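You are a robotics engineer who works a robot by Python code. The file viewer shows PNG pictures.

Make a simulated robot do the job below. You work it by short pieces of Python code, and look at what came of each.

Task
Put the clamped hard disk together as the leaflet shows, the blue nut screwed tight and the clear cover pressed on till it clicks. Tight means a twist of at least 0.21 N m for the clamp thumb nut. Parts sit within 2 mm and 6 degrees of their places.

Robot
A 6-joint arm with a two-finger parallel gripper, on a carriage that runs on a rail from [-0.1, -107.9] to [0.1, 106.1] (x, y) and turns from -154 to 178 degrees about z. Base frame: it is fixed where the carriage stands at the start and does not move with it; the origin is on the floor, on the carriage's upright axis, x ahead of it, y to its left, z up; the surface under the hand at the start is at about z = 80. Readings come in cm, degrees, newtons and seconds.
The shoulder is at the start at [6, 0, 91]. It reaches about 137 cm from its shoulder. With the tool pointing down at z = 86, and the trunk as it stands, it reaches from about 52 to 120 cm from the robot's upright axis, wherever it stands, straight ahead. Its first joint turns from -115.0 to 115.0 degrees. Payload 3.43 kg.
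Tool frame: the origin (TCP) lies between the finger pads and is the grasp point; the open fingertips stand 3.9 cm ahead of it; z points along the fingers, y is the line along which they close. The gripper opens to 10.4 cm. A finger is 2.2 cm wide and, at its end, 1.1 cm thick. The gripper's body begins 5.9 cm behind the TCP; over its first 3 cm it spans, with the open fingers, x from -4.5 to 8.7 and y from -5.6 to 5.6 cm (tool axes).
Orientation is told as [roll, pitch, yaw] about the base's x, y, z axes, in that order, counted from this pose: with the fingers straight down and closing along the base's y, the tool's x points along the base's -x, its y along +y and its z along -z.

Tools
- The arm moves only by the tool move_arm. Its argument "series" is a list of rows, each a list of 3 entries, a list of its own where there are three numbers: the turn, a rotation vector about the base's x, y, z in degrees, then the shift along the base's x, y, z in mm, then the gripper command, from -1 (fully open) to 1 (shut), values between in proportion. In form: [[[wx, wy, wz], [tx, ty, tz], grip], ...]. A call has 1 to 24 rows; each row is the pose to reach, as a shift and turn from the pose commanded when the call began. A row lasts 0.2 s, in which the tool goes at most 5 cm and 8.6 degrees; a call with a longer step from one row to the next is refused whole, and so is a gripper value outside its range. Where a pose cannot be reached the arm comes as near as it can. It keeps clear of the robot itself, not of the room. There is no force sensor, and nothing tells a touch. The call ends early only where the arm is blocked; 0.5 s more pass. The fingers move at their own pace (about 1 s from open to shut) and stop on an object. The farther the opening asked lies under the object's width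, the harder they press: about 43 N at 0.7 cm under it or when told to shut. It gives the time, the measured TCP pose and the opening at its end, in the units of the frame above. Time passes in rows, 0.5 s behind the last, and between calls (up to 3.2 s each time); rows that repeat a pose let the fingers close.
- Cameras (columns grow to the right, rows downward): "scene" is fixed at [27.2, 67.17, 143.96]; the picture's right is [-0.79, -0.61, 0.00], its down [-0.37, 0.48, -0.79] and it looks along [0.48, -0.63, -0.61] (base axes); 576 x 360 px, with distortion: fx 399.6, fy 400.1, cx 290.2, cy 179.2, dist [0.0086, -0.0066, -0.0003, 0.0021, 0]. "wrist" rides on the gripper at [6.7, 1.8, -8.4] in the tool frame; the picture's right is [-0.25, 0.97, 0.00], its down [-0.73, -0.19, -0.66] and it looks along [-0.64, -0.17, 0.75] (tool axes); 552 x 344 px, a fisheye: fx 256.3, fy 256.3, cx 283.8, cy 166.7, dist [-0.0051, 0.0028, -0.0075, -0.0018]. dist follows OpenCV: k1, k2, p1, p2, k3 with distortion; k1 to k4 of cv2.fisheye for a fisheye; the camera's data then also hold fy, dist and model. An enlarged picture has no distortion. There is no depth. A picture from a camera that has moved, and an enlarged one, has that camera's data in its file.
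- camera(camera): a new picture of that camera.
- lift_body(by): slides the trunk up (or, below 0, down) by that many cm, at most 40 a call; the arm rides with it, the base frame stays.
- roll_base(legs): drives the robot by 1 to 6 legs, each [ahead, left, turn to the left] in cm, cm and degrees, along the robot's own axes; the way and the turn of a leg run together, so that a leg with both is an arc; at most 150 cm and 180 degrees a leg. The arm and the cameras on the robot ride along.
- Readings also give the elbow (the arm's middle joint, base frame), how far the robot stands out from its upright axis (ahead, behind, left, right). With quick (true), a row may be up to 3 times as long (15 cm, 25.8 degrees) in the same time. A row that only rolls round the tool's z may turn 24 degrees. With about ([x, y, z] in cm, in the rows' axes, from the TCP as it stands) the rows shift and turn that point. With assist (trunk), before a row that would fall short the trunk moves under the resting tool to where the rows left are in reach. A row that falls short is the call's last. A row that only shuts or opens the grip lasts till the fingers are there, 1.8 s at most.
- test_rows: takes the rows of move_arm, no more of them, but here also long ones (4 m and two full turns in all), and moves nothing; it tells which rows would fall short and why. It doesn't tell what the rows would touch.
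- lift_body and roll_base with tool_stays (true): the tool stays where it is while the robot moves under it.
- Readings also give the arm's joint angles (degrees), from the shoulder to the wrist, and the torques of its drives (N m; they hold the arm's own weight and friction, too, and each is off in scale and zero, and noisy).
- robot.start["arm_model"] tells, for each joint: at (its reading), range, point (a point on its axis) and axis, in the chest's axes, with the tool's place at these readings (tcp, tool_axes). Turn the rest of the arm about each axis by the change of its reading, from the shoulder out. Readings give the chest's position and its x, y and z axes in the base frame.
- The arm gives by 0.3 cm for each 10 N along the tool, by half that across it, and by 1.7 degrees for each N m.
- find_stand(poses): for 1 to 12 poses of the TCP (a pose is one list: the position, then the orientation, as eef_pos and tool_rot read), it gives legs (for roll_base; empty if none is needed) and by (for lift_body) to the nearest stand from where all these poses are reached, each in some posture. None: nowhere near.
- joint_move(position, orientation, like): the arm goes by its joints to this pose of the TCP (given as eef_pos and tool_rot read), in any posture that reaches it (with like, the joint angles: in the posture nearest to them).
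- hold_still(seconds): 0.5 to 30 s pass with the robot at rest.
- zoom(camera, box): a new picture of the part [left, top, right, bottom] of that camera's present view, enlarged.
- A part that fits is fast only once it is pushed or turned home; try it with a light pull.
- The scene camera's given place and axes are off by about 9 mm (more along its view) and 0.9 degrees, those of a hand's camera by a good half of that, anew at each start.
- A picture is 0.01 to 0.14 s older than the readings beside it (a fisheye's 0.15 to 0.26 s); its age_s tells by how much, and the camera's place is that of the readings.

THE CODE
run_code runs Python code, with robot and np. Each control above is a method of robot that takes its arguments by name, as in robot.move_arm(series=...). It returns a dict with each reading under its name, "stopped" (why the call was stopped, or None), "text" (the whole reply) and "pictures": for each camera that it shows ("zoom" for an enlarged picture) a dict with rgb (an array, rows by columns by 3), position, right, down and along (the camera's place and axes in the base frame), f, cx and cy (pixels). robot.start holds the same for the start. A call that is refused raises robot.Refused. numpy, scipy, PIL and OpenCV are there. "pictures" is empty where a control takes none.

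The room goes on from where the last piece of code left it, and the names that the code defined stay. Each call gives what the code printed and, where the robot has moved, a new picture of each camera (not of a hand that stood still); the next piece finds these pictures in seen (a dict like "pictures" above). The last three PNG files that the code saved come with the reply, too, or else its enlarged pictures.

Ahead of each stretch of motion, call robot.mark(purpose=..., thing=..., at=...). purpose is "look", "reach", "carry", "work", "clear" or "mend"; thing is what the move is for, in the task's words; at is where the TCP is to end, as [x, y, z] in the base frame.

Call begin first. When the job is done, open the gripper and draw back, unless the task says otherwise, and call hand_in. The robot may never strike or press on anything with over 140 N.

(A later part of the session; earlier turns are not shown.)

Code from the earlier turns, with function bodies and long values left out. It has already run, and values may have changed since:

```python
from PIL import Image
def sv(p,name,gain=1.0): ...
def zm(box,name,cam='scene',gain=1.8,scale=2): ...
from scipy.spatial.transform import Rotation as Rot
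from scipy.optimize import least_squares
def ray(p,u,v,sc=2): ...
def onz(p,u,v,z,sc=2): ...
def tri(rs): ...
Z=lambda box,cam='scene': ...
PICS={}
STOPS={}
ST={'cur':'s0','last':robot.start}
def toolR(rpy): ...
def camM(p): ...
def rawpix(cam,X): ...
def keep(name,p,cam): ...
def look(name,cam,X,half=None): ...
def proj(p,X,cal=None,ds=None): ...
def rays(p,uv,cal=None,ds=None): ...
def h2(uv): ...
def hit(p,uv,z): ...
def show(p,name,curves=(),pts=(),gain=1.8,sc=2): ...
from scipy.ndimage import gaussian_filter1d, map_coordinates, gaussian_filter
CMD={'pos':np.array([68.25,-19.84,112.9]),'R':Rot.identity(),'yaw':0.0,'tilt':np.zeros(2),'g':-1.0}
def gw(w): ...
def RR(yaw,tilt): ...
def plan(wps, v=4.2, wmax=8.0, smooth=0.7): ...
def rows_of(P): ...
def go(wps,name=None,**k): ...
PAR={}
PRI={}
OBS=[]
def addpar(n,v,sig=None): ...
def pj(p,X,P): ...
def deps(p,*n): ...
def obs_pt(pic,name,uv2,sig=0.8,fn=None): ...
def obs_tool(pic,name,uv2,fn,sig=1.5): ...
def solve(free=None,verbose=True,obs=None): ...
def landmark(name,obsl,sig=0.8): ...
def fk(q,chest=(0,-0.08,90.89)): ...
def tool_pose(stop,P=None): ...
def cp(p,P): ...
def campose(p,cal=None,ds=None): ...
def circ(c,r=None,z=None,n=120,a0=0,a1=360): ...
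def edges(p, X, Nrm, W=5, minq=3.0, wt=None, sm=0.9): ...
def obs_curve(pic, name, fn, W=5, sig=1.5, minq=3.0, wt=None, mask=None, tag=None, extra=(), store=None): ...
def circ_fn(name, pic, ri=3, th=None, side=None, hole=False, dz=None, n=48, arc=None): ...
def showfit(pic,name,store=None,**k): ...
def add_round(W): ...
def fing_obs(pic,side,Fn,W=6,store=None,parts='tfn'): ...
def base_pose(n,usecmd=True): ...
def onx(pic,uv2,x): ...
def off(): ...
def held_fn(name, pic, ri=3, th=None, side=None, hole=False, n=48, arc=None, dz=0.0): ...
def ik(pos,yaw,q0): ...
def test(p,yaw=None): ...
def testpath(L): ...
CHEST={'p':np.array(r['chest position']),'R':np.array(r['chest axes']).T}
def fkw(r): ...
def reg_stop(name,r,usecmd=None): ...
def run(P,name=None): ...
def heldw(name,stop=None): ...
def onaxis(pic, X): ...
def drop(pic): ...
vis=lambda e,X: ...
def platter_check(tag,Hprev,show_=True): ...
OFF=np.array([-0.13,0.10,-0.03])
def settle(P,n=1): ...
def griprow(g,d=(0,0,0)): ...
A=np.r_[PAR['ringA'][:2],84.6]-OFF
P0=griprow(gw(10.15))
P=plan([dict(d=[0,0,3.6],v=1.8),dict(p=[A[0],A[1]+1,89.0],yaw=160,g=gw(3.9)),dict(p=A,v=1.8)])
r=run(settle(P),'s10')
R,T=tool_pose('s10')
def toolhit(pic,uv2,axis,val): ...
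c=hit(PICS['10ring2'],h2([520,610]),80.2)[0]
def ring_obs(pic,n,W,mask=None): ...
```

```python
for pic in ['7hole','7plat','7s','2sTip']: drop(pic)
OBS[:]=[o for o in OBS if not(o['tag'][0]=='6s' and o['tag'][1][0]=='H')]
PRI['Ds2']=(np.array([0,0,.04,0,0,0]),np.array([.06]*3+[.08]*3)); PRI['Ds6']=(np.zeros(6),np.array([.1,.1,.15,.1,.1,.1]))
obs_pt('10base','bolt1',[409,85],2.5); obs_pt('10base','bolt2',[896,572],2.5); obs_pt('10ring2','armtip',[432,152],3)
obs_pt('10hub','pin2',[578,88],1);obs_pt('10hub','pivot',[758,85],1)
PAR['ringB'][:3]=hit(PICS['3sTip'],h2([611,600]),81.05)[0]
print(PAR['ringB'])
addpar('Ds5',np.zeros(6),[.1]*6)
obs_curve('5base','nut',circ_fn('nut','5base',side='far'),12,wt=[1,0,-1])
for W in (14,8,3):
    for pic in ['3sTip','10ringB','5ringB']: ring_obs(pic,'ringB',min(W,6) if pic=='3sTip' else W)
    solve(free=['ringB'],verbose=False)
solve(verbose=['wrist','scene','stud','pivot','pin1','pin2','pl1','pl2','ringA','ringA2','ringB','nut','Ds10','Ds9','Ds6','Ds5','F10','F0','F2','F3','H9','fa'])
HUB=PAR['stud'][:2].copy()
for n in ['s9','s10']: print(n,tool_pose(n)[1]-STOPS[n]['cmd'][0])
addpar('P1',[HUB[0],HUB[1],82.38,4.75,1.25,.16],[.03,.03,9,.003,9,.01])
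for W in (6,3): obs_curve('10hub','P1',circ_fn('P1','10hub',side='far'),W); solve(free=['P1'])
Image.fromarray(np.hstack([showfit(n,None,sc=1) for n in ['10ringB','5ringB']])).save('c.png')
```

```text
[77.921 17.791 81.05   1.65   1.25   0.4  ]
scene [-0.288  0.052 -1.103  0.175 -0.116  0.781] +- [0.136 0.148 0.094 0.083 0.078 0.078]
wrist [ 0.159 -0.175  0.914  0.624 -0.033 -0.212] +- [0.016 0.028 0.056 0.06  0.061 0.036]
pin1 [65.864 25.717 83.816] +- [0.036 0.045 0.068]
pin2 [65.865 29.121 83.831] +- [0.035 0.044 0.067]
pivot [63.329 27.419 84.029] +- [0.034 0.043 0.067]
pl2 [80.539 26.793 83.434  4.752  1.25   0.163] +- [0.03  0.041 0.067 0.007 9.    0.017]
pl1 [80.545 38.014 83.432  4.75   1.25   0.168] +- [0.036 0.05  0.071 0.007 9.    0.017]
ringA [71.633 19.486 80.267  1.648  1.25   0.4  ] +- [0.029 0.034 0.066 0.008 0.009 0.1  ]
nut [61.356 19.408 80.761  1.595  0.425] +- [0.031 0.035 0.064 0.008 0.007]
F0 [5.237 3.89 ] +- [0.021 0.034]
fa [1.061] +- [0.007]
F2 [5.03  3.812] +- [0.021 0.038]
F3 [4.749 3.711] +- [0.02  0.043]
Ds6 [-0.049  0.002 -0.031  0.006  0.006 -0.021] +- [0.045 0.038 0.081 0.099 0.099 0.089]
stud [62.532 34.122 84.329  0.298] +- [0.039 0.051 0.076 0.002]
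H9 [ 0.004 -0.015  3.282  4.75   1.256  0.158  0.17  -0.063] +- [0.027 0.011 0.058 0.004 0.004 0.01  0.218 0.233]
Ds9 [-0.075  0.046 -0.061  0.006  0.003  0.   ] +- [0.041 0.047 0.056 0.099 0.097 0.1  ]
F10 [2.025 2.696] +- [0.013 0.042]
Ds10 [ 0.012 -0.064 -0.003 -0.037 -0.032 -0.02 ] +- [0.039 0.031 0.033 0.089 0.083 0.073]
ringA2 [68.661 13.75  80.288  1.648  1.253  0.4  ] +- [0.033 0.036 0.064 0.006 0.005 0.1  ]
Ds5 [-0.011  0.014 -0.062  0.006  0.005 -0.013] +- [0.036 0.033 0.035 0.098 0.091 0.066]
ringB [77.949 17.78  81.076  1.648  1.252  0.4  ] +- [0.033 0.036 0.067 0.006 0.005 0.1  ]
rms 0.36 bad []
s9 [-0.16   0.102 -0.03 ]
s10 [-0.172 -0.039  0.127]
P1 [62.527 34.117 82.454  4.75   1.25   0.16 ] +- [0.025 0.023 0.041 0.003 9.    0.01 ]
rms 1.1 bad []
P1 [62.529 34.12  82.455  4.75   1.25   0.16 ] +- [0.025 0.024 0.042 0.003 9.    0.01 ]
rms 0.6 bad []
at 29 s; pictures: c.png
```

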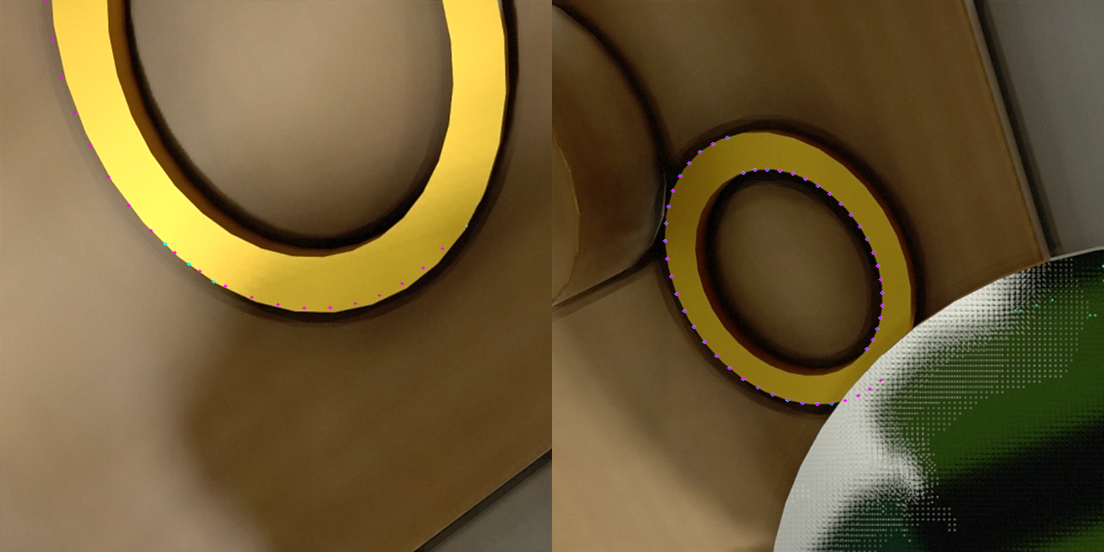

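```python
def resid(prefix):
    for o in OBS:
        if o['tag'][0].startswith(prefix): r_=o['f'](PAR)*o['sig']; print(o['tag'],len(r_),np.round(np.sqrt(np.mean(r_**2)),2),np.round(r_,1) if len(r_)<3 else '')
for W in (16,8,3):
    ring_obs('10ringB','ringB',W); obs_curve('10pl','pl2',circ_fn('pl2','10pl',th=5),W); ring_obs('10ring2','ringA2',min(W,6))
    solve(verbose=['wrist','scene','Ds10','Ds5','ringB','ringA2','stud','F10'] if W==3 else False)
resid('10'); resid('5')
Image.fromarray(np.hstack([showfit(n,None,sc=1) for n in ['10ringB','10pl']])).save('c.png')
```

```text
scene [-0.302  0.071 -1.104  0.187 -0.105  0.789] +- [0.124 0.145 0.089 0.082 0.074 0.077]
wrist [ 0.158 -0.177  0.914  0.616 -0.029 -0.214] +- [0.016 0.028 0.054 0.06  0.06  0.036]
stud [62.532 34.125 84.328  0.298] +- [0.037 0.042 0.074 0.002]
F10 [2.026 2.696] +- [0.013 0.042]
Ds10 [ 0.034 -0.048 -0.008 -0.036 -0.017  0.02 ] +- [0.033 0.027 0.032 0.088 0.082 0.067]
ringA2 [68.683 13.764 80.279  1.648  1.253  0.4  ] +- [0.031 0.031 0.062 0.005 0.005 0.1  ]
Ds5 [-0.026  0.019 -0.068  0.006 -0.017 -0.014] +- [0.034 0.032 0.033 0.098 0.088 0.065]
ringB [77.93  17.784 81.093  1.647  1.252  0.4  ] +- [0.028 0.032 0.063 0.005 0.004 0.1  ]
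rms 0.37 bad []
('10L', 'F10t-1') 10 0.03 
('10L', 'F10n-1') 3 0.96 
('10R', 'F10n1') 3 0.31 
('10s', 'F10t1') 2 2.42 [3.4 0.6]
('10s', 'ringA2') 25 1.69 
('10s', 'ringA2i') 23 1.7 
('10base', 'bolt1') 2 1.69 [-0.7 -2.3]
('10base', 'bolt2') 2 0.41 [ 0.2 -0.6]
('10ring2', 'armtip') 2 1.75 [-1.5  2. ]
('10hub', 'pin2') 2 0.13 [-0.1  0.1]
('10hub', 'pivot') 2 0.73 [-0.  1.]
('10hub', 'P1') 19 0.88 
('10ringB', 'ringB') 20 0.36 
('10ringB', 'ringBi') 9 0.36 
('10pl', 'pl2') 43 0.44 
('10ring2', 'ringA2') 27 0.23 
('10ring2', 'ringA2i') 22 0.19 
('5base', 'nut') 17 0.19 
('5ringB', 'ringB') 24 0.21 
('5ringB', 'ringBi') 21 0.17
at 29 s; pictures: c.png
```

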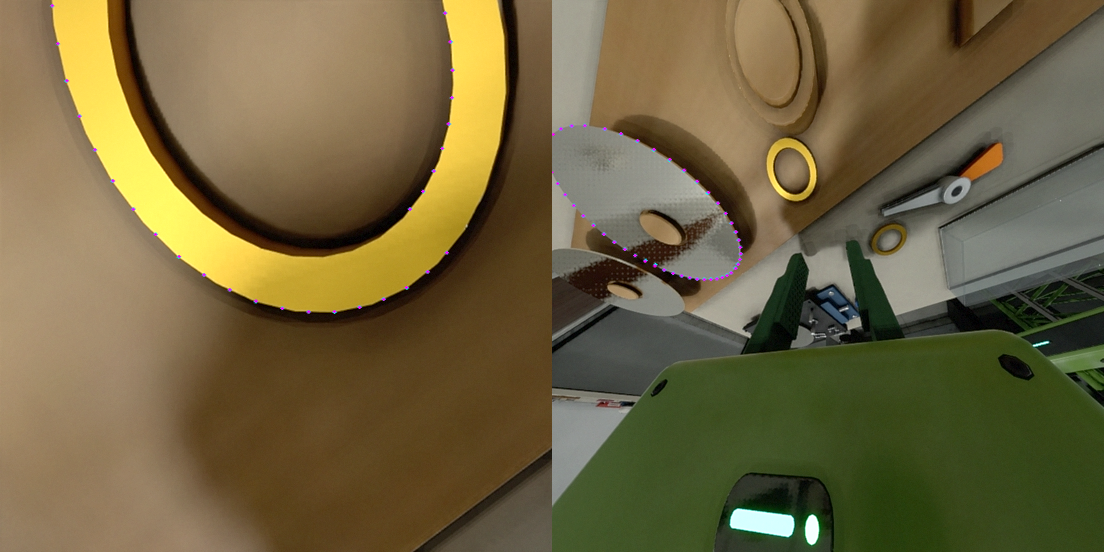

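```python
def ctip(w): return 3.89-0.1845*(10.38-w)
for W in (6,3):
    obs_curve('10ring2','ringA2',circ_fn('ringA2','10ring2',th=5,side='wall'),W,wt=[-1,-1,0],tag='ringA2w'); solve(free=['ringA2'],verbose=W==3)
TAB=PAR['ringA2'][2]-PAR['ringA2'][5]; print('table',TAB,off())
OFF=off()
G=np.r_[PAR['ringA2'][:2],TAB+0.08+ctip(3.9)]-OFF
robot.mark(purpose='reach',thing='first spacer ring',at=list(np.round(G,2)))
P=plan([dict(p=[G[0],G[1],84.3],v=2.4),dict(p=G,v=0.9)]); print(P[:,:3])
r=run(settle(P),'s11')
look('11ring','wrist',PAR['ringA2'][:3],50);look('11s','scene',PAR['ringA2'][:3]+[0,0,1],48);look('11ringB','wrist',PAR['ringB'][:3],46);look('11arm','wrist',[71,11,81],60)
show('11ring','a.png',curves=[circ(PAR['ringA2'])]);show('11s','b.png',curves=[circ(PAR['ringA2'])])
```

```text
ringA2 [68.682 13.764 80.28   1.648  1.254  0.369] +- [0.011 0.004 0.016 0.004 0.005 0.021]
rms 0.72 bad []
table 79.91037327048284 [-0.151 -0.023  0.122]
[[71.507 18.884 84.601]
 [70.74  17.421 84.514]
 [69.753 15.541 84.388]
 [69.04  14.181 84.062]
 [68.839 13.798 83.389]
 [68.833 13.787 82.773]
 [68.833 13.787 82.562]]
   read-cmd: eef [ 0.057 -0.177  0.488] cam [ 0.056 -0.047  0.531] fk [ 0.031 -0.006  0.667] rpy [  0.021  -0.05  160.079]
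s11 rows 8 t 30.9 cmd [68.833 13.787 82.562] 160.0 w 3.88 tq [-1.02, -51.63, 1.25, -4.5, 0.23, -0.76, 0.25] q [-4.3, 40.6, 0.0, 106.0, 0.0, 33.5, -125.3]
at 31 s; pictures: scene, wrist, a.png, b.png
```

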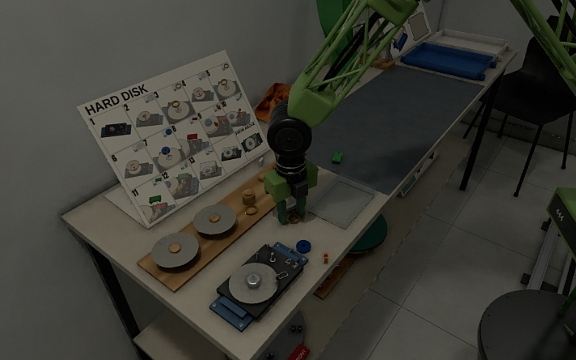

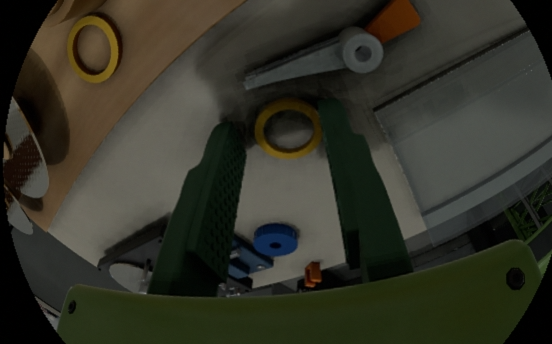

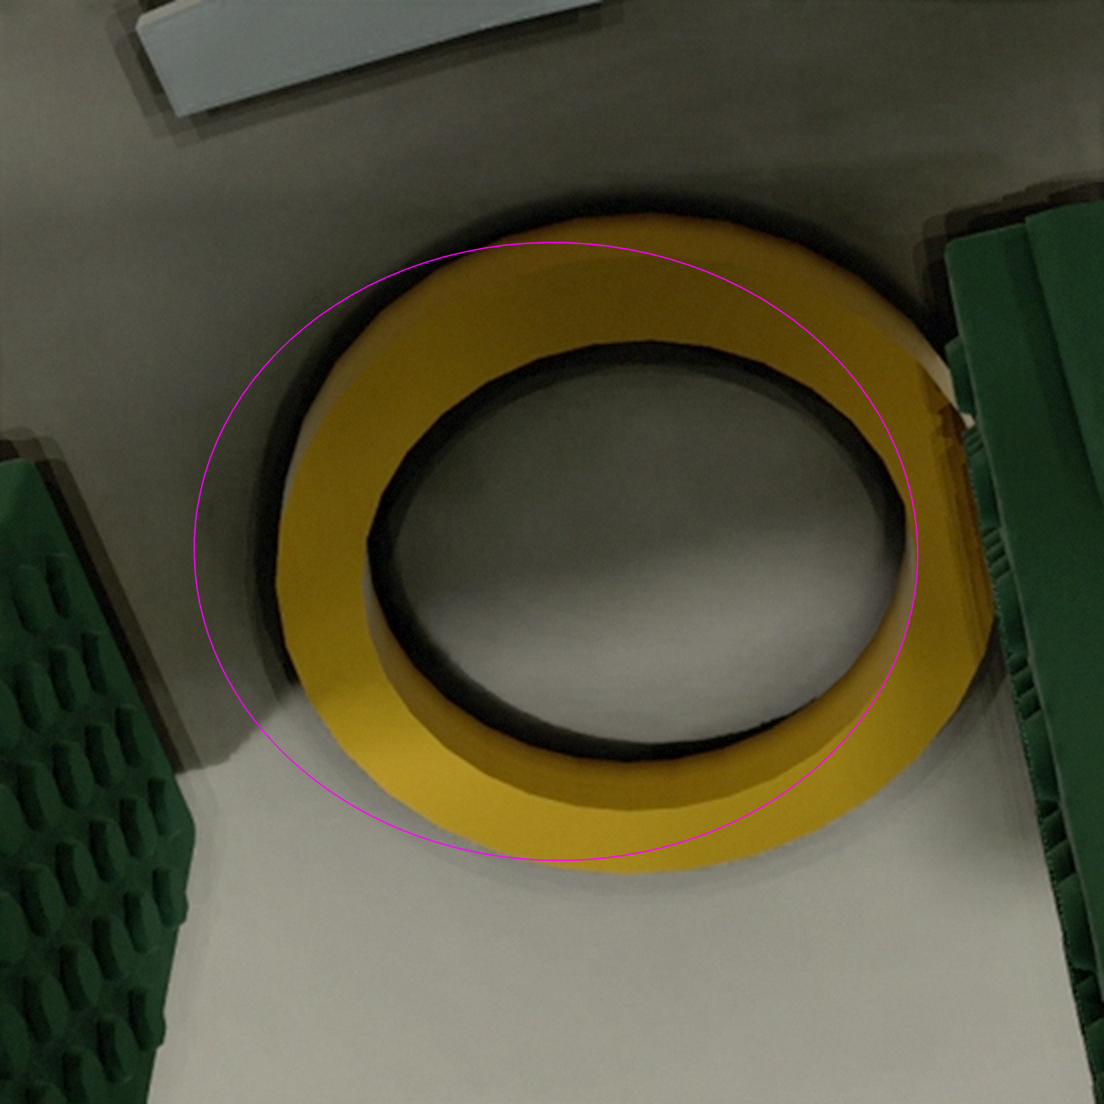

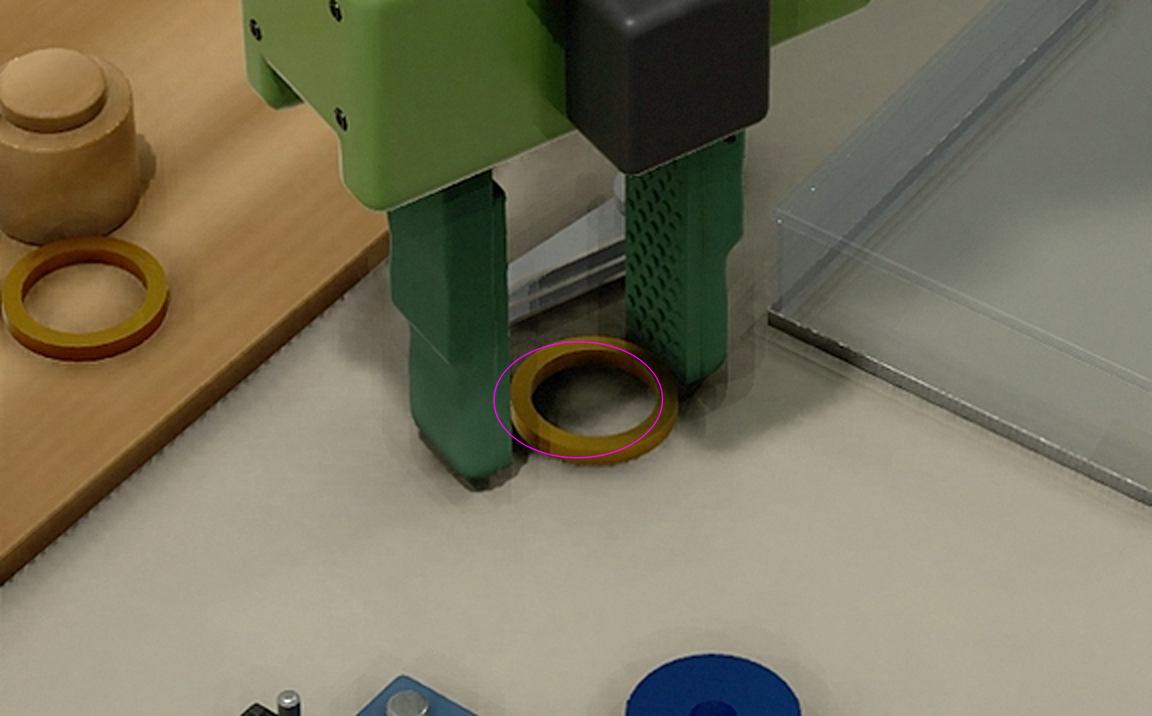

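```python
for pic in ['10s','10ring2']: OBS[:]=[o for o in OBS if not(o['tag'][0]==pic and o['tag'][1].startswith('ringA2'))]
OBS[:]=[o for o in OBS if o['tag']!=('10s','F10t1')]
PRI['Ds11']=(np.zeros(6),np.array([.08]*3+[.12]*3))
c=hit(PICS['11ring'],h2([637,565]),80.28)[0]; addpar('ringA3',list(c)+[1.648,1.253,.4],[9,9,.03,.004,.004,.03])
for W in (14,6,3):
    ring_obs('11ring','ringA3',W,mask=lambda e,X:e[:,0]<450); ring_obs('11s','ringA3',min(W,5),mask=lambda e,X:(e[:,0]>262)&(e[:,0]<325)); ring_obs('11ringB','ringB',W)
    solve(free=['ringA3','Ds11'],verbose=W==3)
resid('11'); print(tool_pose('s11')[1],off(),'tip z',tool_pose('s11')[1][2]-ctip(3.88))
```

```text
ringA3 [68.509 13.455 80.31   1.649  1.253  0.4  ] +- [0.017 0.017 0.017 0.004 0.003 0.03 ]
Ds11 [ 0.064 -0.014 -0.02  -0.003 -0.054  0.008] +- [0.015 0.02  0.022 0.114 0.099 0.107]
rms 0.33 bad []
('11ring', 'ringA3') 21 0.91 
('11ring', 'ringA3i') 20 0.46 
('11s', 'ringA3') 13 0.57 
('11s', 'ringA3i') 20 0.26 
('11ringB', 'ringB') 27 0.17 
('11ringB', 'ringBi') 22 0.13 
[68.945 13.696 83.111] [ 0.112 -0.091  0.549] tip z 80.42040468238869
at 31 s; pictures: none, as the robot has not moved
```

```python
def ctip(w): return 3.98-0.1845*(10.38-w)
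G=np.r_[PAR['ringA3'][:2],79.91+0.05+ctip(3.9)]-OFF
robot.mark(purpose='mend',thing='first spacer ring',at=list(np.round(G,2)))
P=plan([dict(d=[0,0,0.7],n=1),dict(p=[G[0],G[1],83.3],n=1),dict(p=G,n=2)],smooth=0); print(P[:,:3])
r=run(settle(P),'s12')
def ring_on_table(tag,prev,z):
    st=ST['cur']; n='R'+tag; look(tag+'ring','wrist',PAR[prev][:3],50);look(tag+'s','scene',PAR[prev][:3]+[0,0,1],48)
    addpar(n,list(PAR[prev][:2])+[z,1.648,1.253,.4],[9,9,.03,.004,.004,.03])
    for W in (24,10,5,3):
        ring_obs(tag+'ring',n,W); obs_curve(tag+'s',n,circ_fn(n,tag+'s',ri=4,side='far',hole=True),min(W,5),wt=[1,1,-2],tag=n+'i')
        solve(free=[n,'D'+st],verbose=W==3)
    R,T=tool_pose(st); print('ring in tool',(PAR[n][:3]-T)@R,'ring-tool world',PAR[n][:3]-T,'off',off())
    a=showfit(tag+'ring',None,sc=1,gain=2); b=showfit(tag+'s',None,sc=1); b=np.pad(b,((0,a.shape[0]-b.shape[0]),(0,0),(0,0)))
    Image.fromarray(np.hstack([a,b])).save('a.png')
ring_on_table('12','ringA3',80.31)
```

```text
[[68.833 13.787 83.262]
 [68.659 13.478 83.3  ]
 [68.659 13.478 82.961]
 [68.659 13.478 82.622]]
   read-cmd: eef [0.001 0.152 0.168] cam [0.055 0.079 0.073] fk [0.038 0.157 0.308] rpy [ -0.219  -0.116 159.969]
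s12 rows 5 t 32.0 cmd [68.659 13.478 82.622] 160.0 w 3.88 tq [1.69, -58.89, 0.35, -7.07, -0.11, -0.6, 0.11] q [-4.2, 40.6, 0.0, 106.5, 0.4, 32.8, -125.7]
R12 [68.462 13.516 80.304  1.647  1.252  0.4  ] +- [0.025 0.028 0.026 0.004 0.003 0.03 ]
Ds12 [ 0.003 -0.014  0.046  0.009  0.012  0.   ] +- [0.029 0.03  0.034 0.096 0.096 0.1  ]
rms 0.1 bad []
ring in tool [-0.185  0.162  2.554] ring-tool world [-0.231 -0.078 -2.554] off [0.034 0.116 0.236]
at 32 s; pictures: scene, wrist, a.png
```

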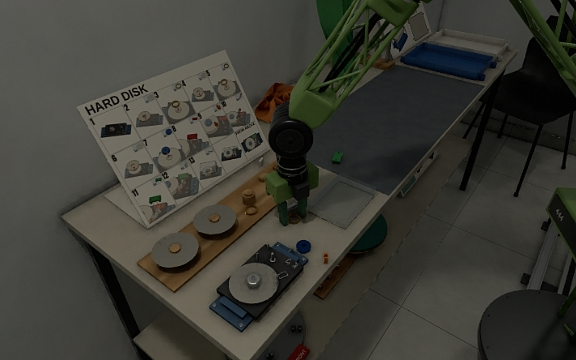

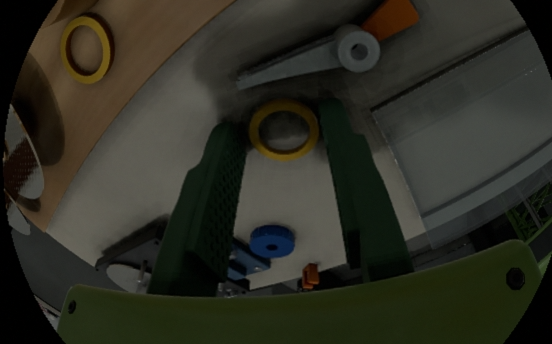

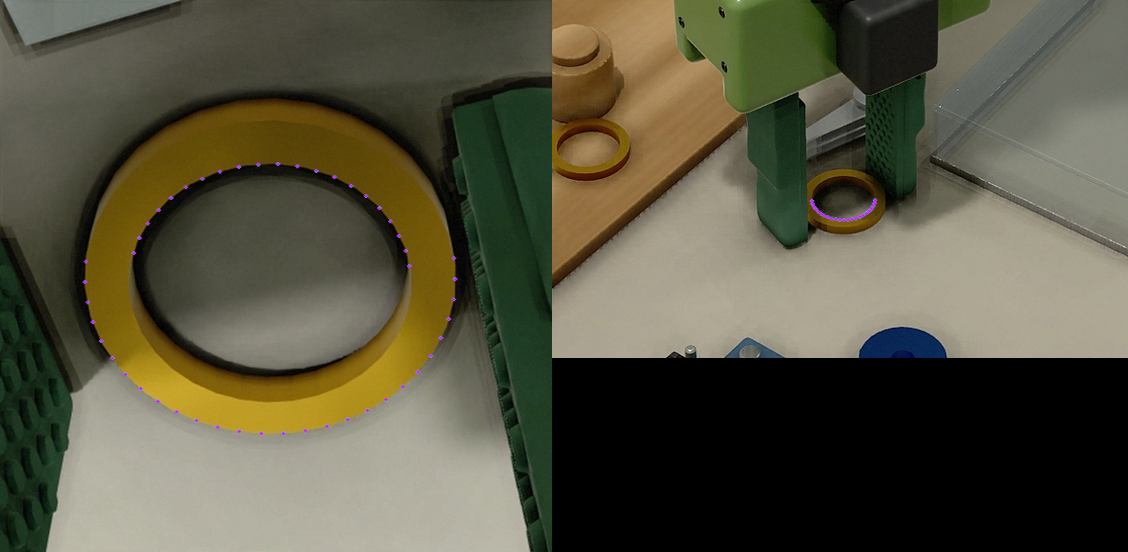

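```python
R,T=tool_pose('s12')
def fbox(b,c,th=1.1,a=1.1,stop=None):
    R,T=tool_pose(stop or ST['cur'])
    return [T+np.array([[a,s_*b,c],[-a,s_*b,c],[-a,s_*(b+th),c],[a,s_*(b+th),c],[a,s_*b,c]])@R.T for s_ in (-1,1)]
look('12t','scene',PAR['R12'][:3],24)
show('12t','a.png',curves=fbox(1.97,2.70),gain=2.5);show('12t','b.png',gain=2.5)
```

```text
at 32 s; pictures: a.png, b.png
```

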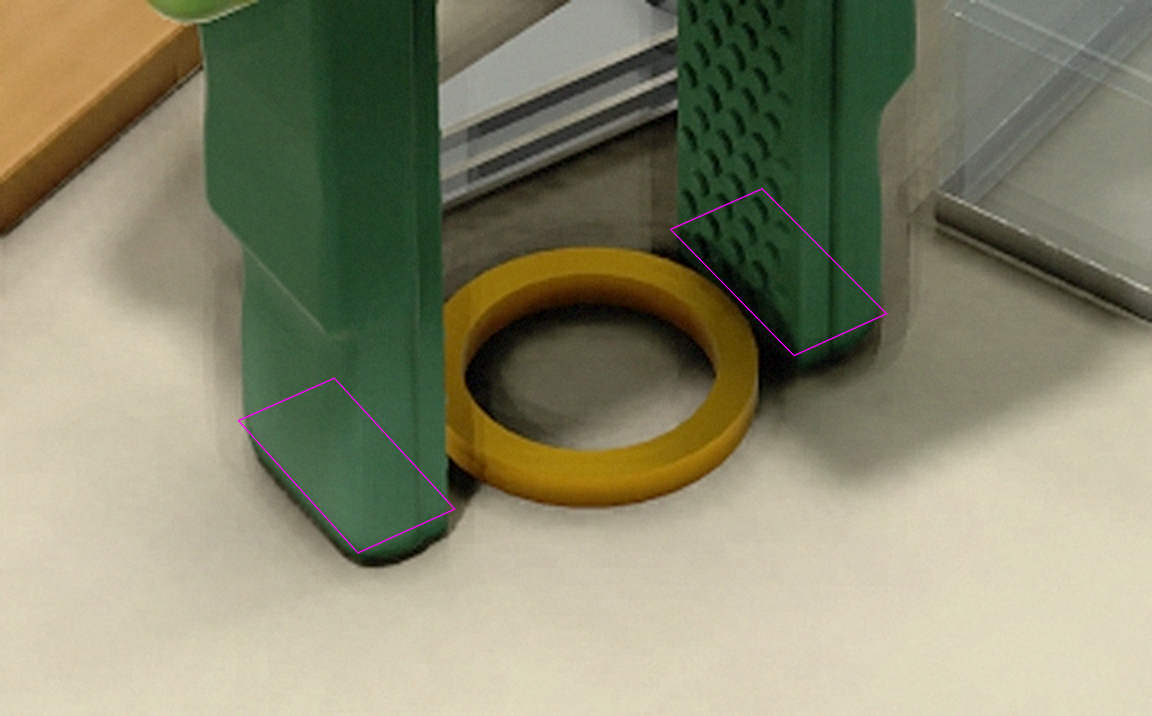

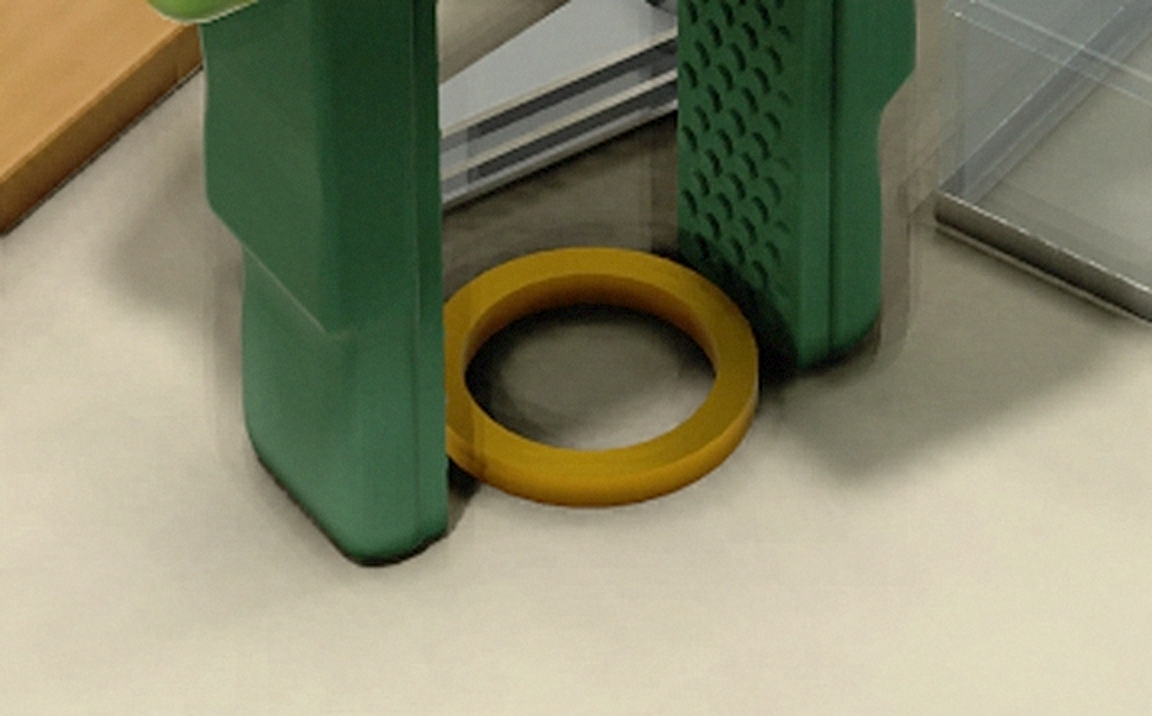

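```python
def ctip(w): return 4.14-0.1845*(10.38-w)
robot.mark(purpose='reach',thing='first spacer ring',at=list(np.round(CMD['pos'],2)))
r=run(griprow(gw(2.85)),'s13')
def held_ring(tag,init,free_stop=False):
    st=ST['cur']; H='H'+tag; R,T=tool_pose(st); addpar(H,list(init[:3])+[1.648,1.253,.38,0,0],[.3,.1,.3,.003,.003,.01,1.5,1.5]); C=heldw(H)
    look(tag+'ring','wrist',C,50); look(tag+'s','scene',C+[0,0,.3],48)
    for W in (24,10,5,3):
        obs_curve(tag+'ring',H,held_fn(H,tag+'ring',side='far'),W,wt=[-1,-1,2],extra=['D'+st]); obs_curve(tag+'ring',H,held_fn(H,tag+'ring',ri=4,side='far',hole=True),W,wt=[1,1,-2],tag=H+'i',extra=['D'+st])
        solve(free=[H],verbose=W==3)
    return H
held_ring('13',[-.18,0,2.45]); print(heldw('H13'))
a=showfit('13ring',None,sc=1,gain=2); b=show('13s',None,sc=1); b=np.pad(b,((0,a.shape[0]-b.shape[0]),(0,0),(0,0))); Image.fromarray(np.hstack([a,b])).save('a.png')
```

```text
read-cmd: eef [ 0.041  0.132 -0.002] cam [0.069 0.139 0.007] fk [-0.005  0.096  0.105] rpy [ -0.15   -0.116 159.952]
s13 rows 1 t 32.8 cmd [68.659 13.478 82.622] 160.0 w 3.21 tq [1.29, -59.01, 0.93, -8.24, -0.1, -0.49, 0.14] q [-4.2, 40.7, 0.0, 106.6, 0.3, 32.7, -125.5]
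H13 [-0.214 -0.014  2.362  1.648  1.253  0.38  -0.157  0.001] +- [0.022 0.007 0.035 0.003 0.003 0.01  0.36  0.413]
rms 0.2 bad []
[68.496 13.694 80.304]
at 33 s; pictures: scene, wrist, a.png
```

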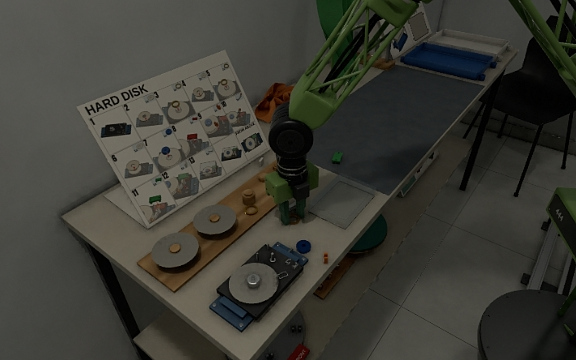

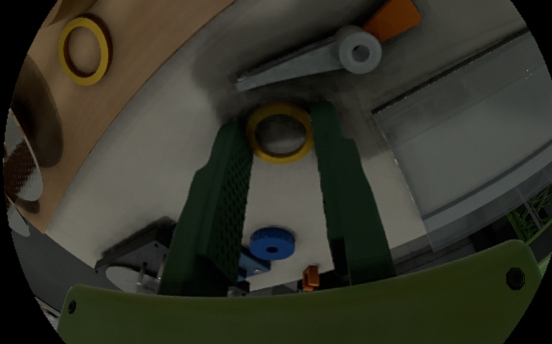

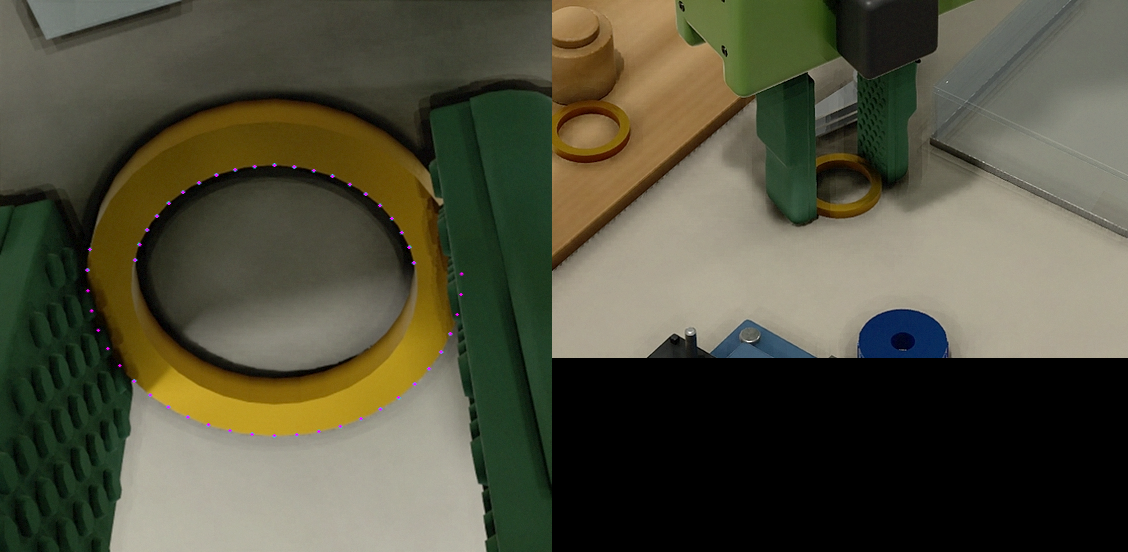

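```python
OFFH=np.array([-0.14,0.10,-0.02])
def Ryaw(y): return RR(y,(0,0)).as_matrix()@np.diag([-1.,1,-1])
def cmd_for(X,h,yaw,off_): return np.array(X)-Ryaw(yaw)@np.array(h[:3])-off_
G=cmd_for([HUB[0],HUB[1],83.85+0.38],PAR['H13'],137,OFFH)
robot.mark(purpose='carry',thing='first spacer ring',at=list(np.round(G-[0,0,1.4],2)))
P=plan([dict(d=[0,0,4.0],v=2.0),dict(d=[-1.5,4,1.6],yaw=155),dict(p=[G[0]+.1,G[1]-.1,88.6],yaw=137),dict(p=G,v=1.0)]); print(P[:,:4])
r=run(settle(P),'s14')
def find_stud(pic,rad=36):
    p=PICS[pic]; g=gaussian_filter(p['rgb'].astype(float).mean(2),1); uv=proj(p,circ(PAR['stud'],n=33)[:-1]); c0=uv.mean(0); best=(-1e9,)
    for du in range(-rad,rad+1):
        for dv in range(-rad,rad+1):
            f=lambda k:map_coordinates(g,((uv-c0)*k+c0+[du,dv])[:,::-1].T,order=1)
            dd=f(.93)-f(1.07); sc_=np.minimum(np.abs(dd),5).mean()+0.3*np.clip(dd,-5,5).mean()
            if sc_>best[0]: best=(sc_,du,dv)
    return (c0+best[1:]+.5)*2-.5,best
def ring_at_hub(tag,prev):
    st=ST['cur']; H=held_ring(tag,PAR[prev]); PRI['D'+st]=(np.zeros(6),np.array([.1]*3+[.1]*3))
    uv,best=find_stud(tag+'ring'); obs_pt(tag+'ring','stud',uv,1); solve(free=['D'+st,H],verbose=False)
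    for W in (6,3):
        obs_curve(tag+'ring','stud',circ_fn('stud',tag+'ring',n=16),3,minq=2)
        obs_curve(tag+'s',H,held_fn(H,tag+'s',ri=4,side='far',hole=True),W,wt=[1,1,-2],tag=H+'i',extra=['D'+st]); obs_curve(tag+'s',H,held_fn(H,tag+'s',side='far'),W,wt=[-1,-1,2],extra=['D'+st])
        solve(free=['D'+st,H],verbose=W==3)
    print('ring top',heldw(H),'minus hub',heldw(H)[:2]-HUB,'off',off(),best)
    a=showfit(tag+'ring',None,sc=1,gain=2); b=showfit(tag+'s',None,sc=1); b=np.pad(b,((0,a.shape[0]-b.shape[0]),(0,0),(0,0))); Image.fromarray(np.hstack([a,b])).save('a.png')
ring_at_hub('14','H13')
```

```text
[[ 68.659  13.478  83.087 160.   ]
 [ 68.656  13.487  84.458 159.989]
 [ 68.449  14.038  86.177 159.299]
 [ 67.652  16.281  87.549 156.551]
 [ 66.595  19.728  88.204 152.541]
 [ 65.617  23.401  88.36  148.454]
 [ 64.656  27.094  88.445 144.373]
 [ 63.719  30.689  88.504 140.402]
 [ 63.066  33.153  88.256 137.696]
 [ 62.867  33.81   87.525 137.012]
 [ 62.83   33.855  86.844 137.   ]
 [ 62.819  33.866  86.612 137.   ]]
   read-cmd: eef [-0.169  0.004 -0.182] cam [-0.03   0.194 -0.04 ] fk [-0.086  0.242  0.121] rpy [ -0.205   0.034 137.29 ]
s14 rows 13 t 35.8 cmd [62.819 33.866 86.612] 137.0 w 3.21 tq [1.61, -67.77, 0.98, -11.56, -0.08, -0.66, 0.17] q [-17.8, 43.6, 0.0, 92.1, -0.1, 44.0, -89.0]
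H14 [-0.203 -0.011  2.344  1.648  1.253  0.38  -0.106  0.119] +- [0.023 0.007 0.037 0.003 0.003 0.01  0.358 0.427]
rms 0.2 bad []
Ds14 [ 0.016  0.027 -0.143  0.002 -0.    -0.   ] +- [0.013 0.019 0.032 0.099 0.099 0.1  ]
H14 [-0.217 -0.015  2.368  1.648  1.253  0.38  -0.112 -0.129] +- [0.02  0.007 0.032 0.003 0.003 0.01  0.345 0.352]
rms 0.37 bad []
ring top [62.597 34.203 84.074] minus hub [0.065 0.081] off [-0.079  0.173 -0.17 ] (np.float64(5.333691753113826), 5, 8)
at 36 s; pictures: scene, wrist, a.png
```

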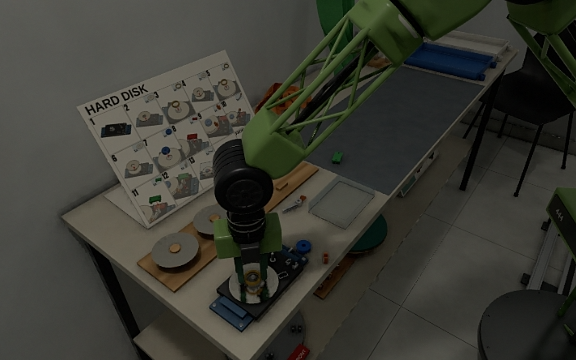

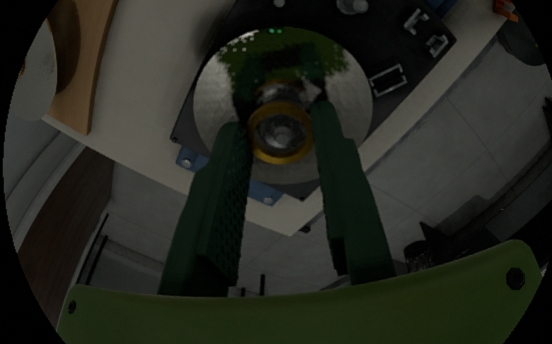

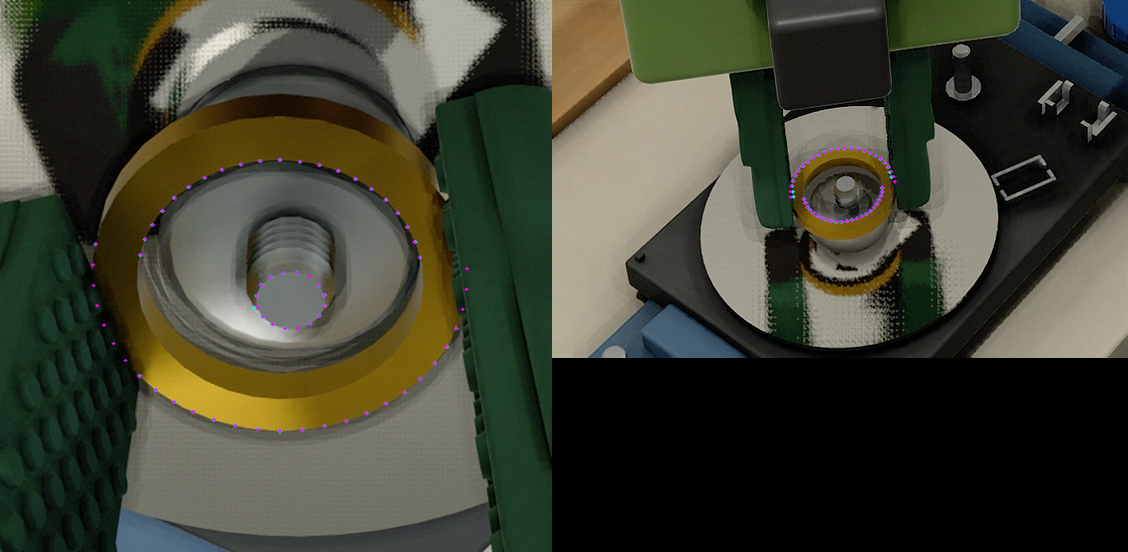

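```python
d=HUB-heldw('H14')[:2]
r=run(settle(plan([dict(d=[d[0],d[1],-0.1],n=1),dict(d=[0,0,-1.05],n=3)],smooth=0)),'s15')
ring_at_hub('15','H14')
```

```text
read-cmd: eef [-0.083  0.125 -0.042] cam [-0.073  0.189 -0.107] fk [-0.097  0.155 -0.012] rpy [ -0.226  -0.122 137.308]
s15 rows 5 t 37.0 cmd [62.753 33.785 85.462] 137.0 w 3.21 tq [4.41, -66.65, 1.47, -10.34, -0.61, -0.4, 0.13] q [-17.7, 44.2, 0.0, 92.7, 0.2, 42.9, -89.2]
H15 [-0.062  0.008  2.112  1.648  1.253  0.38   0.22  -2.656] +- [0.043 0.01  0.069 0.003 0.003 0.01  0.536 0.79 ]
rms 0.7 bad []
Ds15 [ 0.002  0.011 -0.043  0.     0.002  0.   ] +- [0.017 0.028 0.042 0.1   0.1   0.1  ]
H15 [-0.089  0.003  2.154  1.648  1.253  0.38   0.058 -3.12 ] +- [0.032 0.008 0.051 0.003 0.003 0.01  0.51  0.634]
rms 0.86 bad []
ring top [62.606 34.02  83.218] minus hub [ 0.074 -0.103] off [-0.082  0.167 -0.09 ] (np.float64(5.358949769986205), 1, 2)
at 37 s; pictures: scene, wrist, a.png
```

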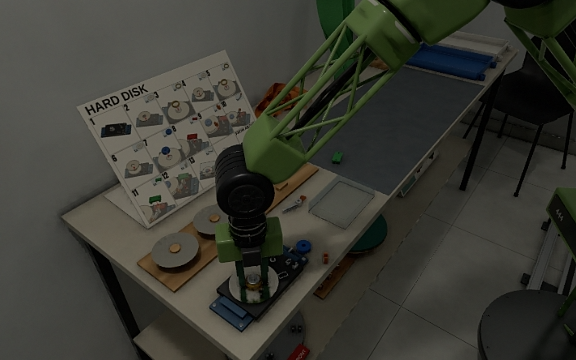

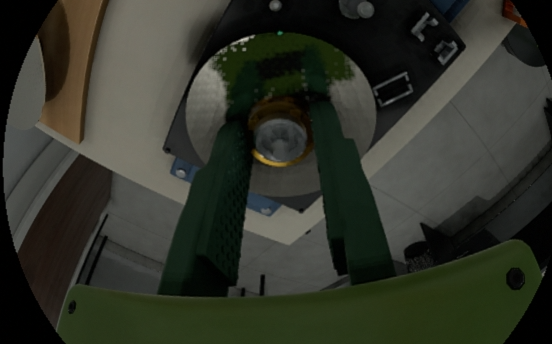

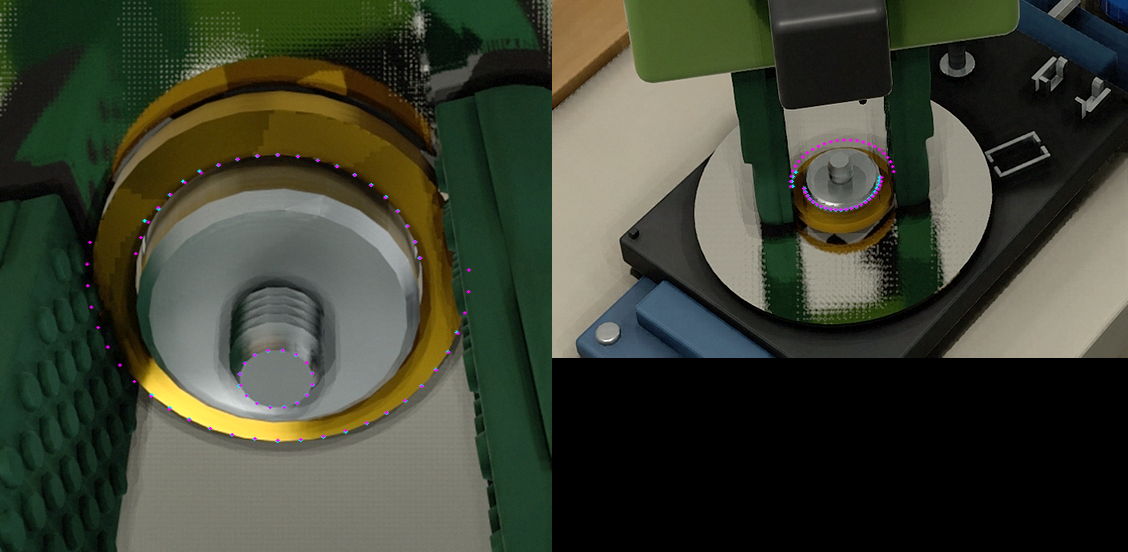

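```python
def ikw(pos,yaw,q0):
    C=CHEST['R']; Rt=C.T@Ryaw(yaw); pl=C.T@(pos-CHEST['p']); ii=[0,1,3,4,5,6]
    def f(x):
        q=np.zeros(7);q[ii]=x; t,R=fk(q,(0,0,0)); return np.r_[t-pl,Rot.from_matrix(R@Rt.T).as_rotvec()*57]
    q=np.zeros(7); q[ii]=least_squares(f,np.array(q0)[ii]).x; return q
for n in ['s6','s7','s8','s9','s10','s11','s12','s13','s14','s15']:
    S=STOPS[n]; print(n,np.round(np.array(S['q'])-ikw(S['cmd'][0],S['cmd'][1],S['q']),2),S['tq'])
look('15z','scene',[62.5,34.1,83],24); show('15z','a.png',gain=2)
```

```text
s6 [-0.11 -0.05  0.   -0.04 -0.   -0.11 -0.08] [0.92, -67.81, 1.52, -11.47, 0.0, -0.56, 0.09]
s7 [-0.2  -0.04  0.    0.04 -0.   -0.21  0.02] [0.58, -67.95, 1.51, -11.78, -0.15, -0.64, 0.1]
s8 [-0.06 -0.11  0.    0.07  0.3  -0.27 -0.32] [4.33, -65.82, 0.84, -9.66, -0.82, -0.39, 0.19]
s9 [-0.06 -0.11  0.    0.07  0.3  -0.27 -0.32] [4.32, -65.79, 0.94, -9.4, -0.74, -0.43, 0.06]
s10 [ 0.01 -0.19  0.    0.21  0.5  -0.12 -0.39] [1.56, -66.15, 1.38, -10.56, -0.17, -0.47, 0.34]
s11 [-0.   -0.33  0.   -0.27 -0.    0.69 -0.08] [-1.02, -51.63, 1.25, -4.5, 0.23, -0.76, 0.25]
s12 [-0.02 -0.13  0.   -0.2   0.4   0.22 -0.37] [1.69, -58.89, 0.35, -7.07, -0.11, -0.6, 0.11]
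s13 [-0.02 -0.03  0.   -0.1   0.3   0.12 -0.17] [1.29, -59.01, 0.93, -8.24, -0.1, -0.49, 0.14]
s14 [-0.17 -0.05  0.   -0.06 -0.1  -0.2  -0.12] [1.61, -67.77, 0.98, -11.56, -0.08, -0.66, 0.17]
s15 [-0.07 -0.01  0.    0.04  0.2  -0.24 -0.31] [4.41, -66.65, 1.47, -10.34, -0.61, -0.4, 0.13]
at 37 s; pictures: a.png
```

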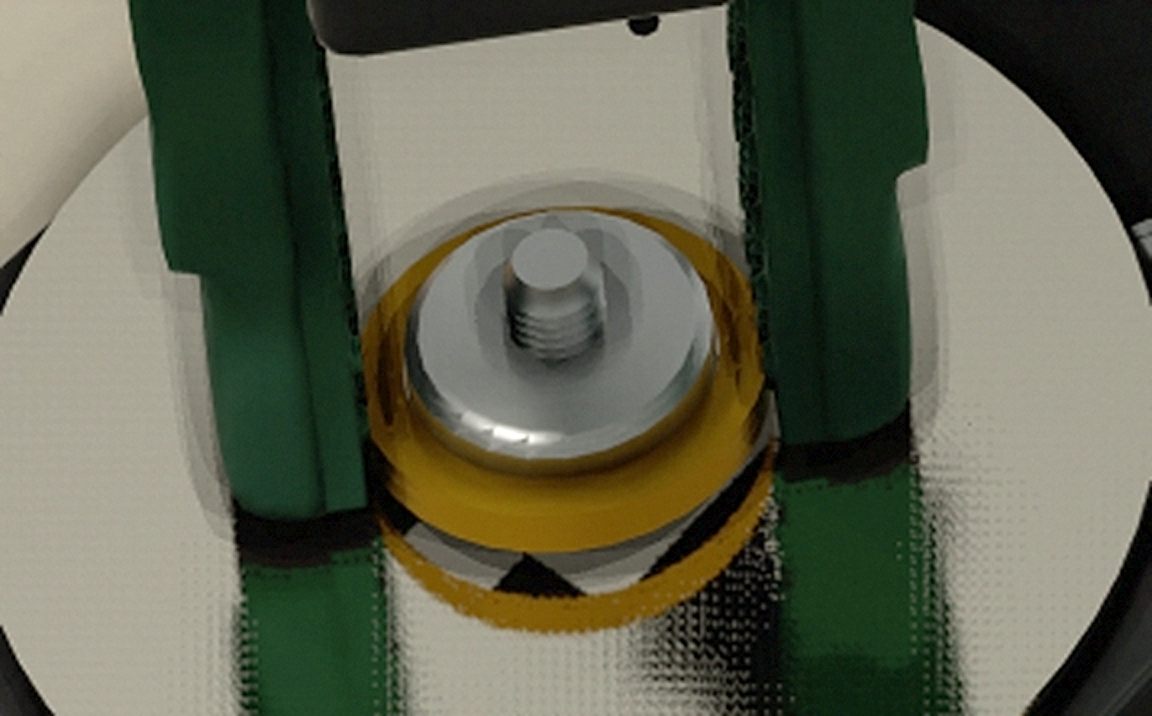

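```python
robot.mark(purpose='clear',thing='first spacer ring',at=[62.7,33.8,89])
r=run(griprow(gw(3.85)),'s16')
look('16z','scene',[62.5,34.1,83],24); look('16pl','scene',PAR['pl2'][:3],48)
c=[HUB[0],HUB[1],82.835,1.65]
a=show('16z',None,gain=2,sc=1,curves=[circ(c),circ(c,z=82.455,a0=50,a1=220)]); b=show('16pl',None,sc=1,curves=[circ(PAR['pl2'])]); Image.fromarray(np.hstack([a,b])).save('a.png')
```

```text
read-cmd: eef [-0.073 -0.025 -0.112] cam [ 0.022  0.002 -0.035] fk [ 0.018 -0.024 -0.07 ] rpy [ -0.267  -0.163 137.254]
s16 rows 1 t 37.6 cmd [62.753 33.785 85.462] 137.0 w 3.8 tq [0.59, -67.49, 1.4, -10.82, -0.16, -0.55, 0.07] q [-17.6, 44.2, 0.0, 92.8, 0.2, 42.8, -89.3]
at 38 s; pictures: scene, wrist, a.png
```

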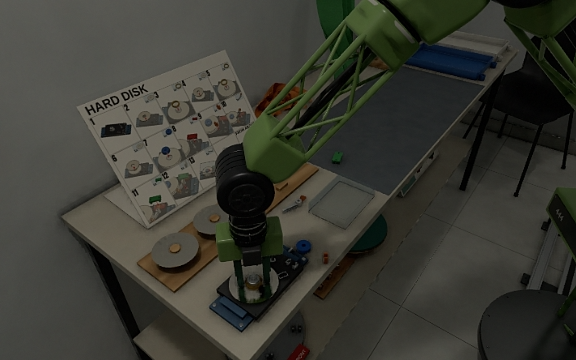

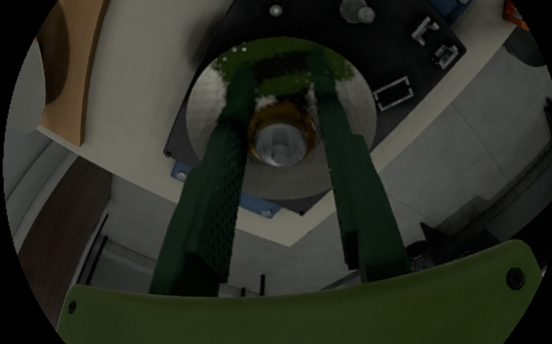

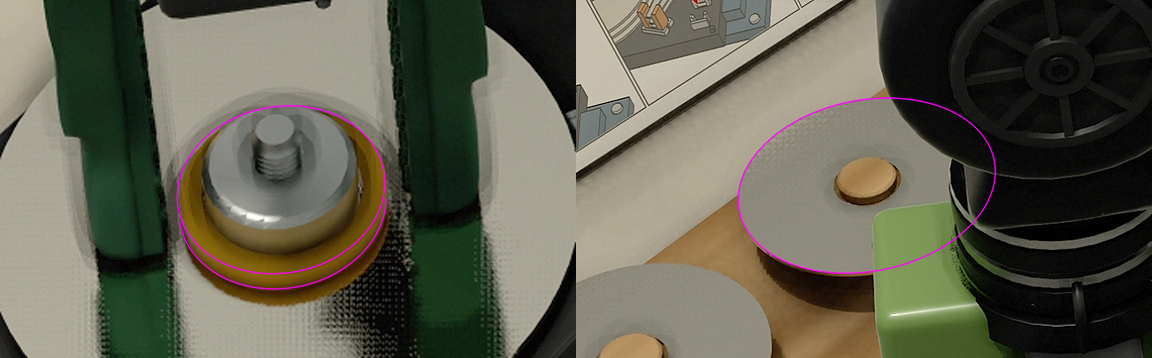

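```python
def ctip(w): return 4.10-0.1845*(10.38-w)
OFF0=np.array([-0.04,0.02,0.0])
G=np.r_[PAR['pl2'][:2],88.3]-OFF0
robot.mark(purpose='reach',thing='second platter',at=[80.5,26.8,86.85])
P=plan([dict(d=[0,0,3.6],v=1.8),dict(p=[G[0]-1.5,G[1]+.6,90.0],g=gw(10.15),v=3.4),dict(p=G,v=1.1)]); print(P[:,[0,1,2,6]])
r=run(settle(P),'s17')
def loc_platter(tag,n,others=()):
    st=ST['cur']; look(tag+'plat','wrist',PAR[n][:3],100); look(tag+'s','scene',PAR[n][:3],48)
    PRI['D'+st]=(np.zeros(6),np.array([.1]*3+[.1]*3))
    for W in (14,6,3):
        obs_curve(tag+'plat',n,circ_fn(n,tag+'plat',th=5),W); solve(free=['D'+st],verbose=W==3)
    print('tool-platter',tool_pose(st)[1]-PAR[n][:3],'off',off())
    a=showfit(tag+'plat',None,sc=1,gain=1.5); b=show(tag+'s',None,sc=1,curves=[circ(PAR[n])]); b=np.pad(b,((0,a.shape[0]-b.shape[0]),(0,0),(0,0))); Image.fromarray(np.hstack([a,b])).save('a.png')
loc_platter('17','pl2')
```

```text
[[62.753 33.785 85.89   0.26 ]
 [62.766 33.781 87.147  0.259]
 [63.305 33.568 88.527  0.219]
 [65.315 32.779 89.171  0.069]
 [68.187 31.651 89.374 -0.144]
 [71.125 30.497 89.543 -0.362]
 [74.063 29.343 89.712 -0.58 ]
 [76.912 28.224 89.845 -0.789]
 [78.963 27.416 89.66  -0.923]
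 [79.916 27.038 89.049 -0.952]
 [80.412 26.84  88.49  -0.952]
 [80.58  26.773 88.3   -0.952]]
   read-cmd: eef [-0.04   0.057 -0.19 ] cam [0.154 0.059 0.044] fk [-0.024  0.172  0.05 ] rpy [ -0.072  -0.391 137.384]
s17 rows 13 t 40.3 cmd [80.58  26.773 88.3  ] 137.0 w 10.0 tq [1.33, -73.83, 0.99, -12.11, -0.25, -0.77, 0.3] q [-6.7, 48.7, 0.0, 77.4, 0.5, 54.0, -100.5]
Ds17 [ 0.053  0.057 -0.031  0.004 -0.003  0.   ] +- [0.013 0.013 0.017 0.097 0.097 0.1  ]
rms 0.5 bad []
tool-platter [0.123 0.133 4.806] off [ 0.083  0.153 -0.056]
at 40 s; pictures: scene, wrist, a.png
```

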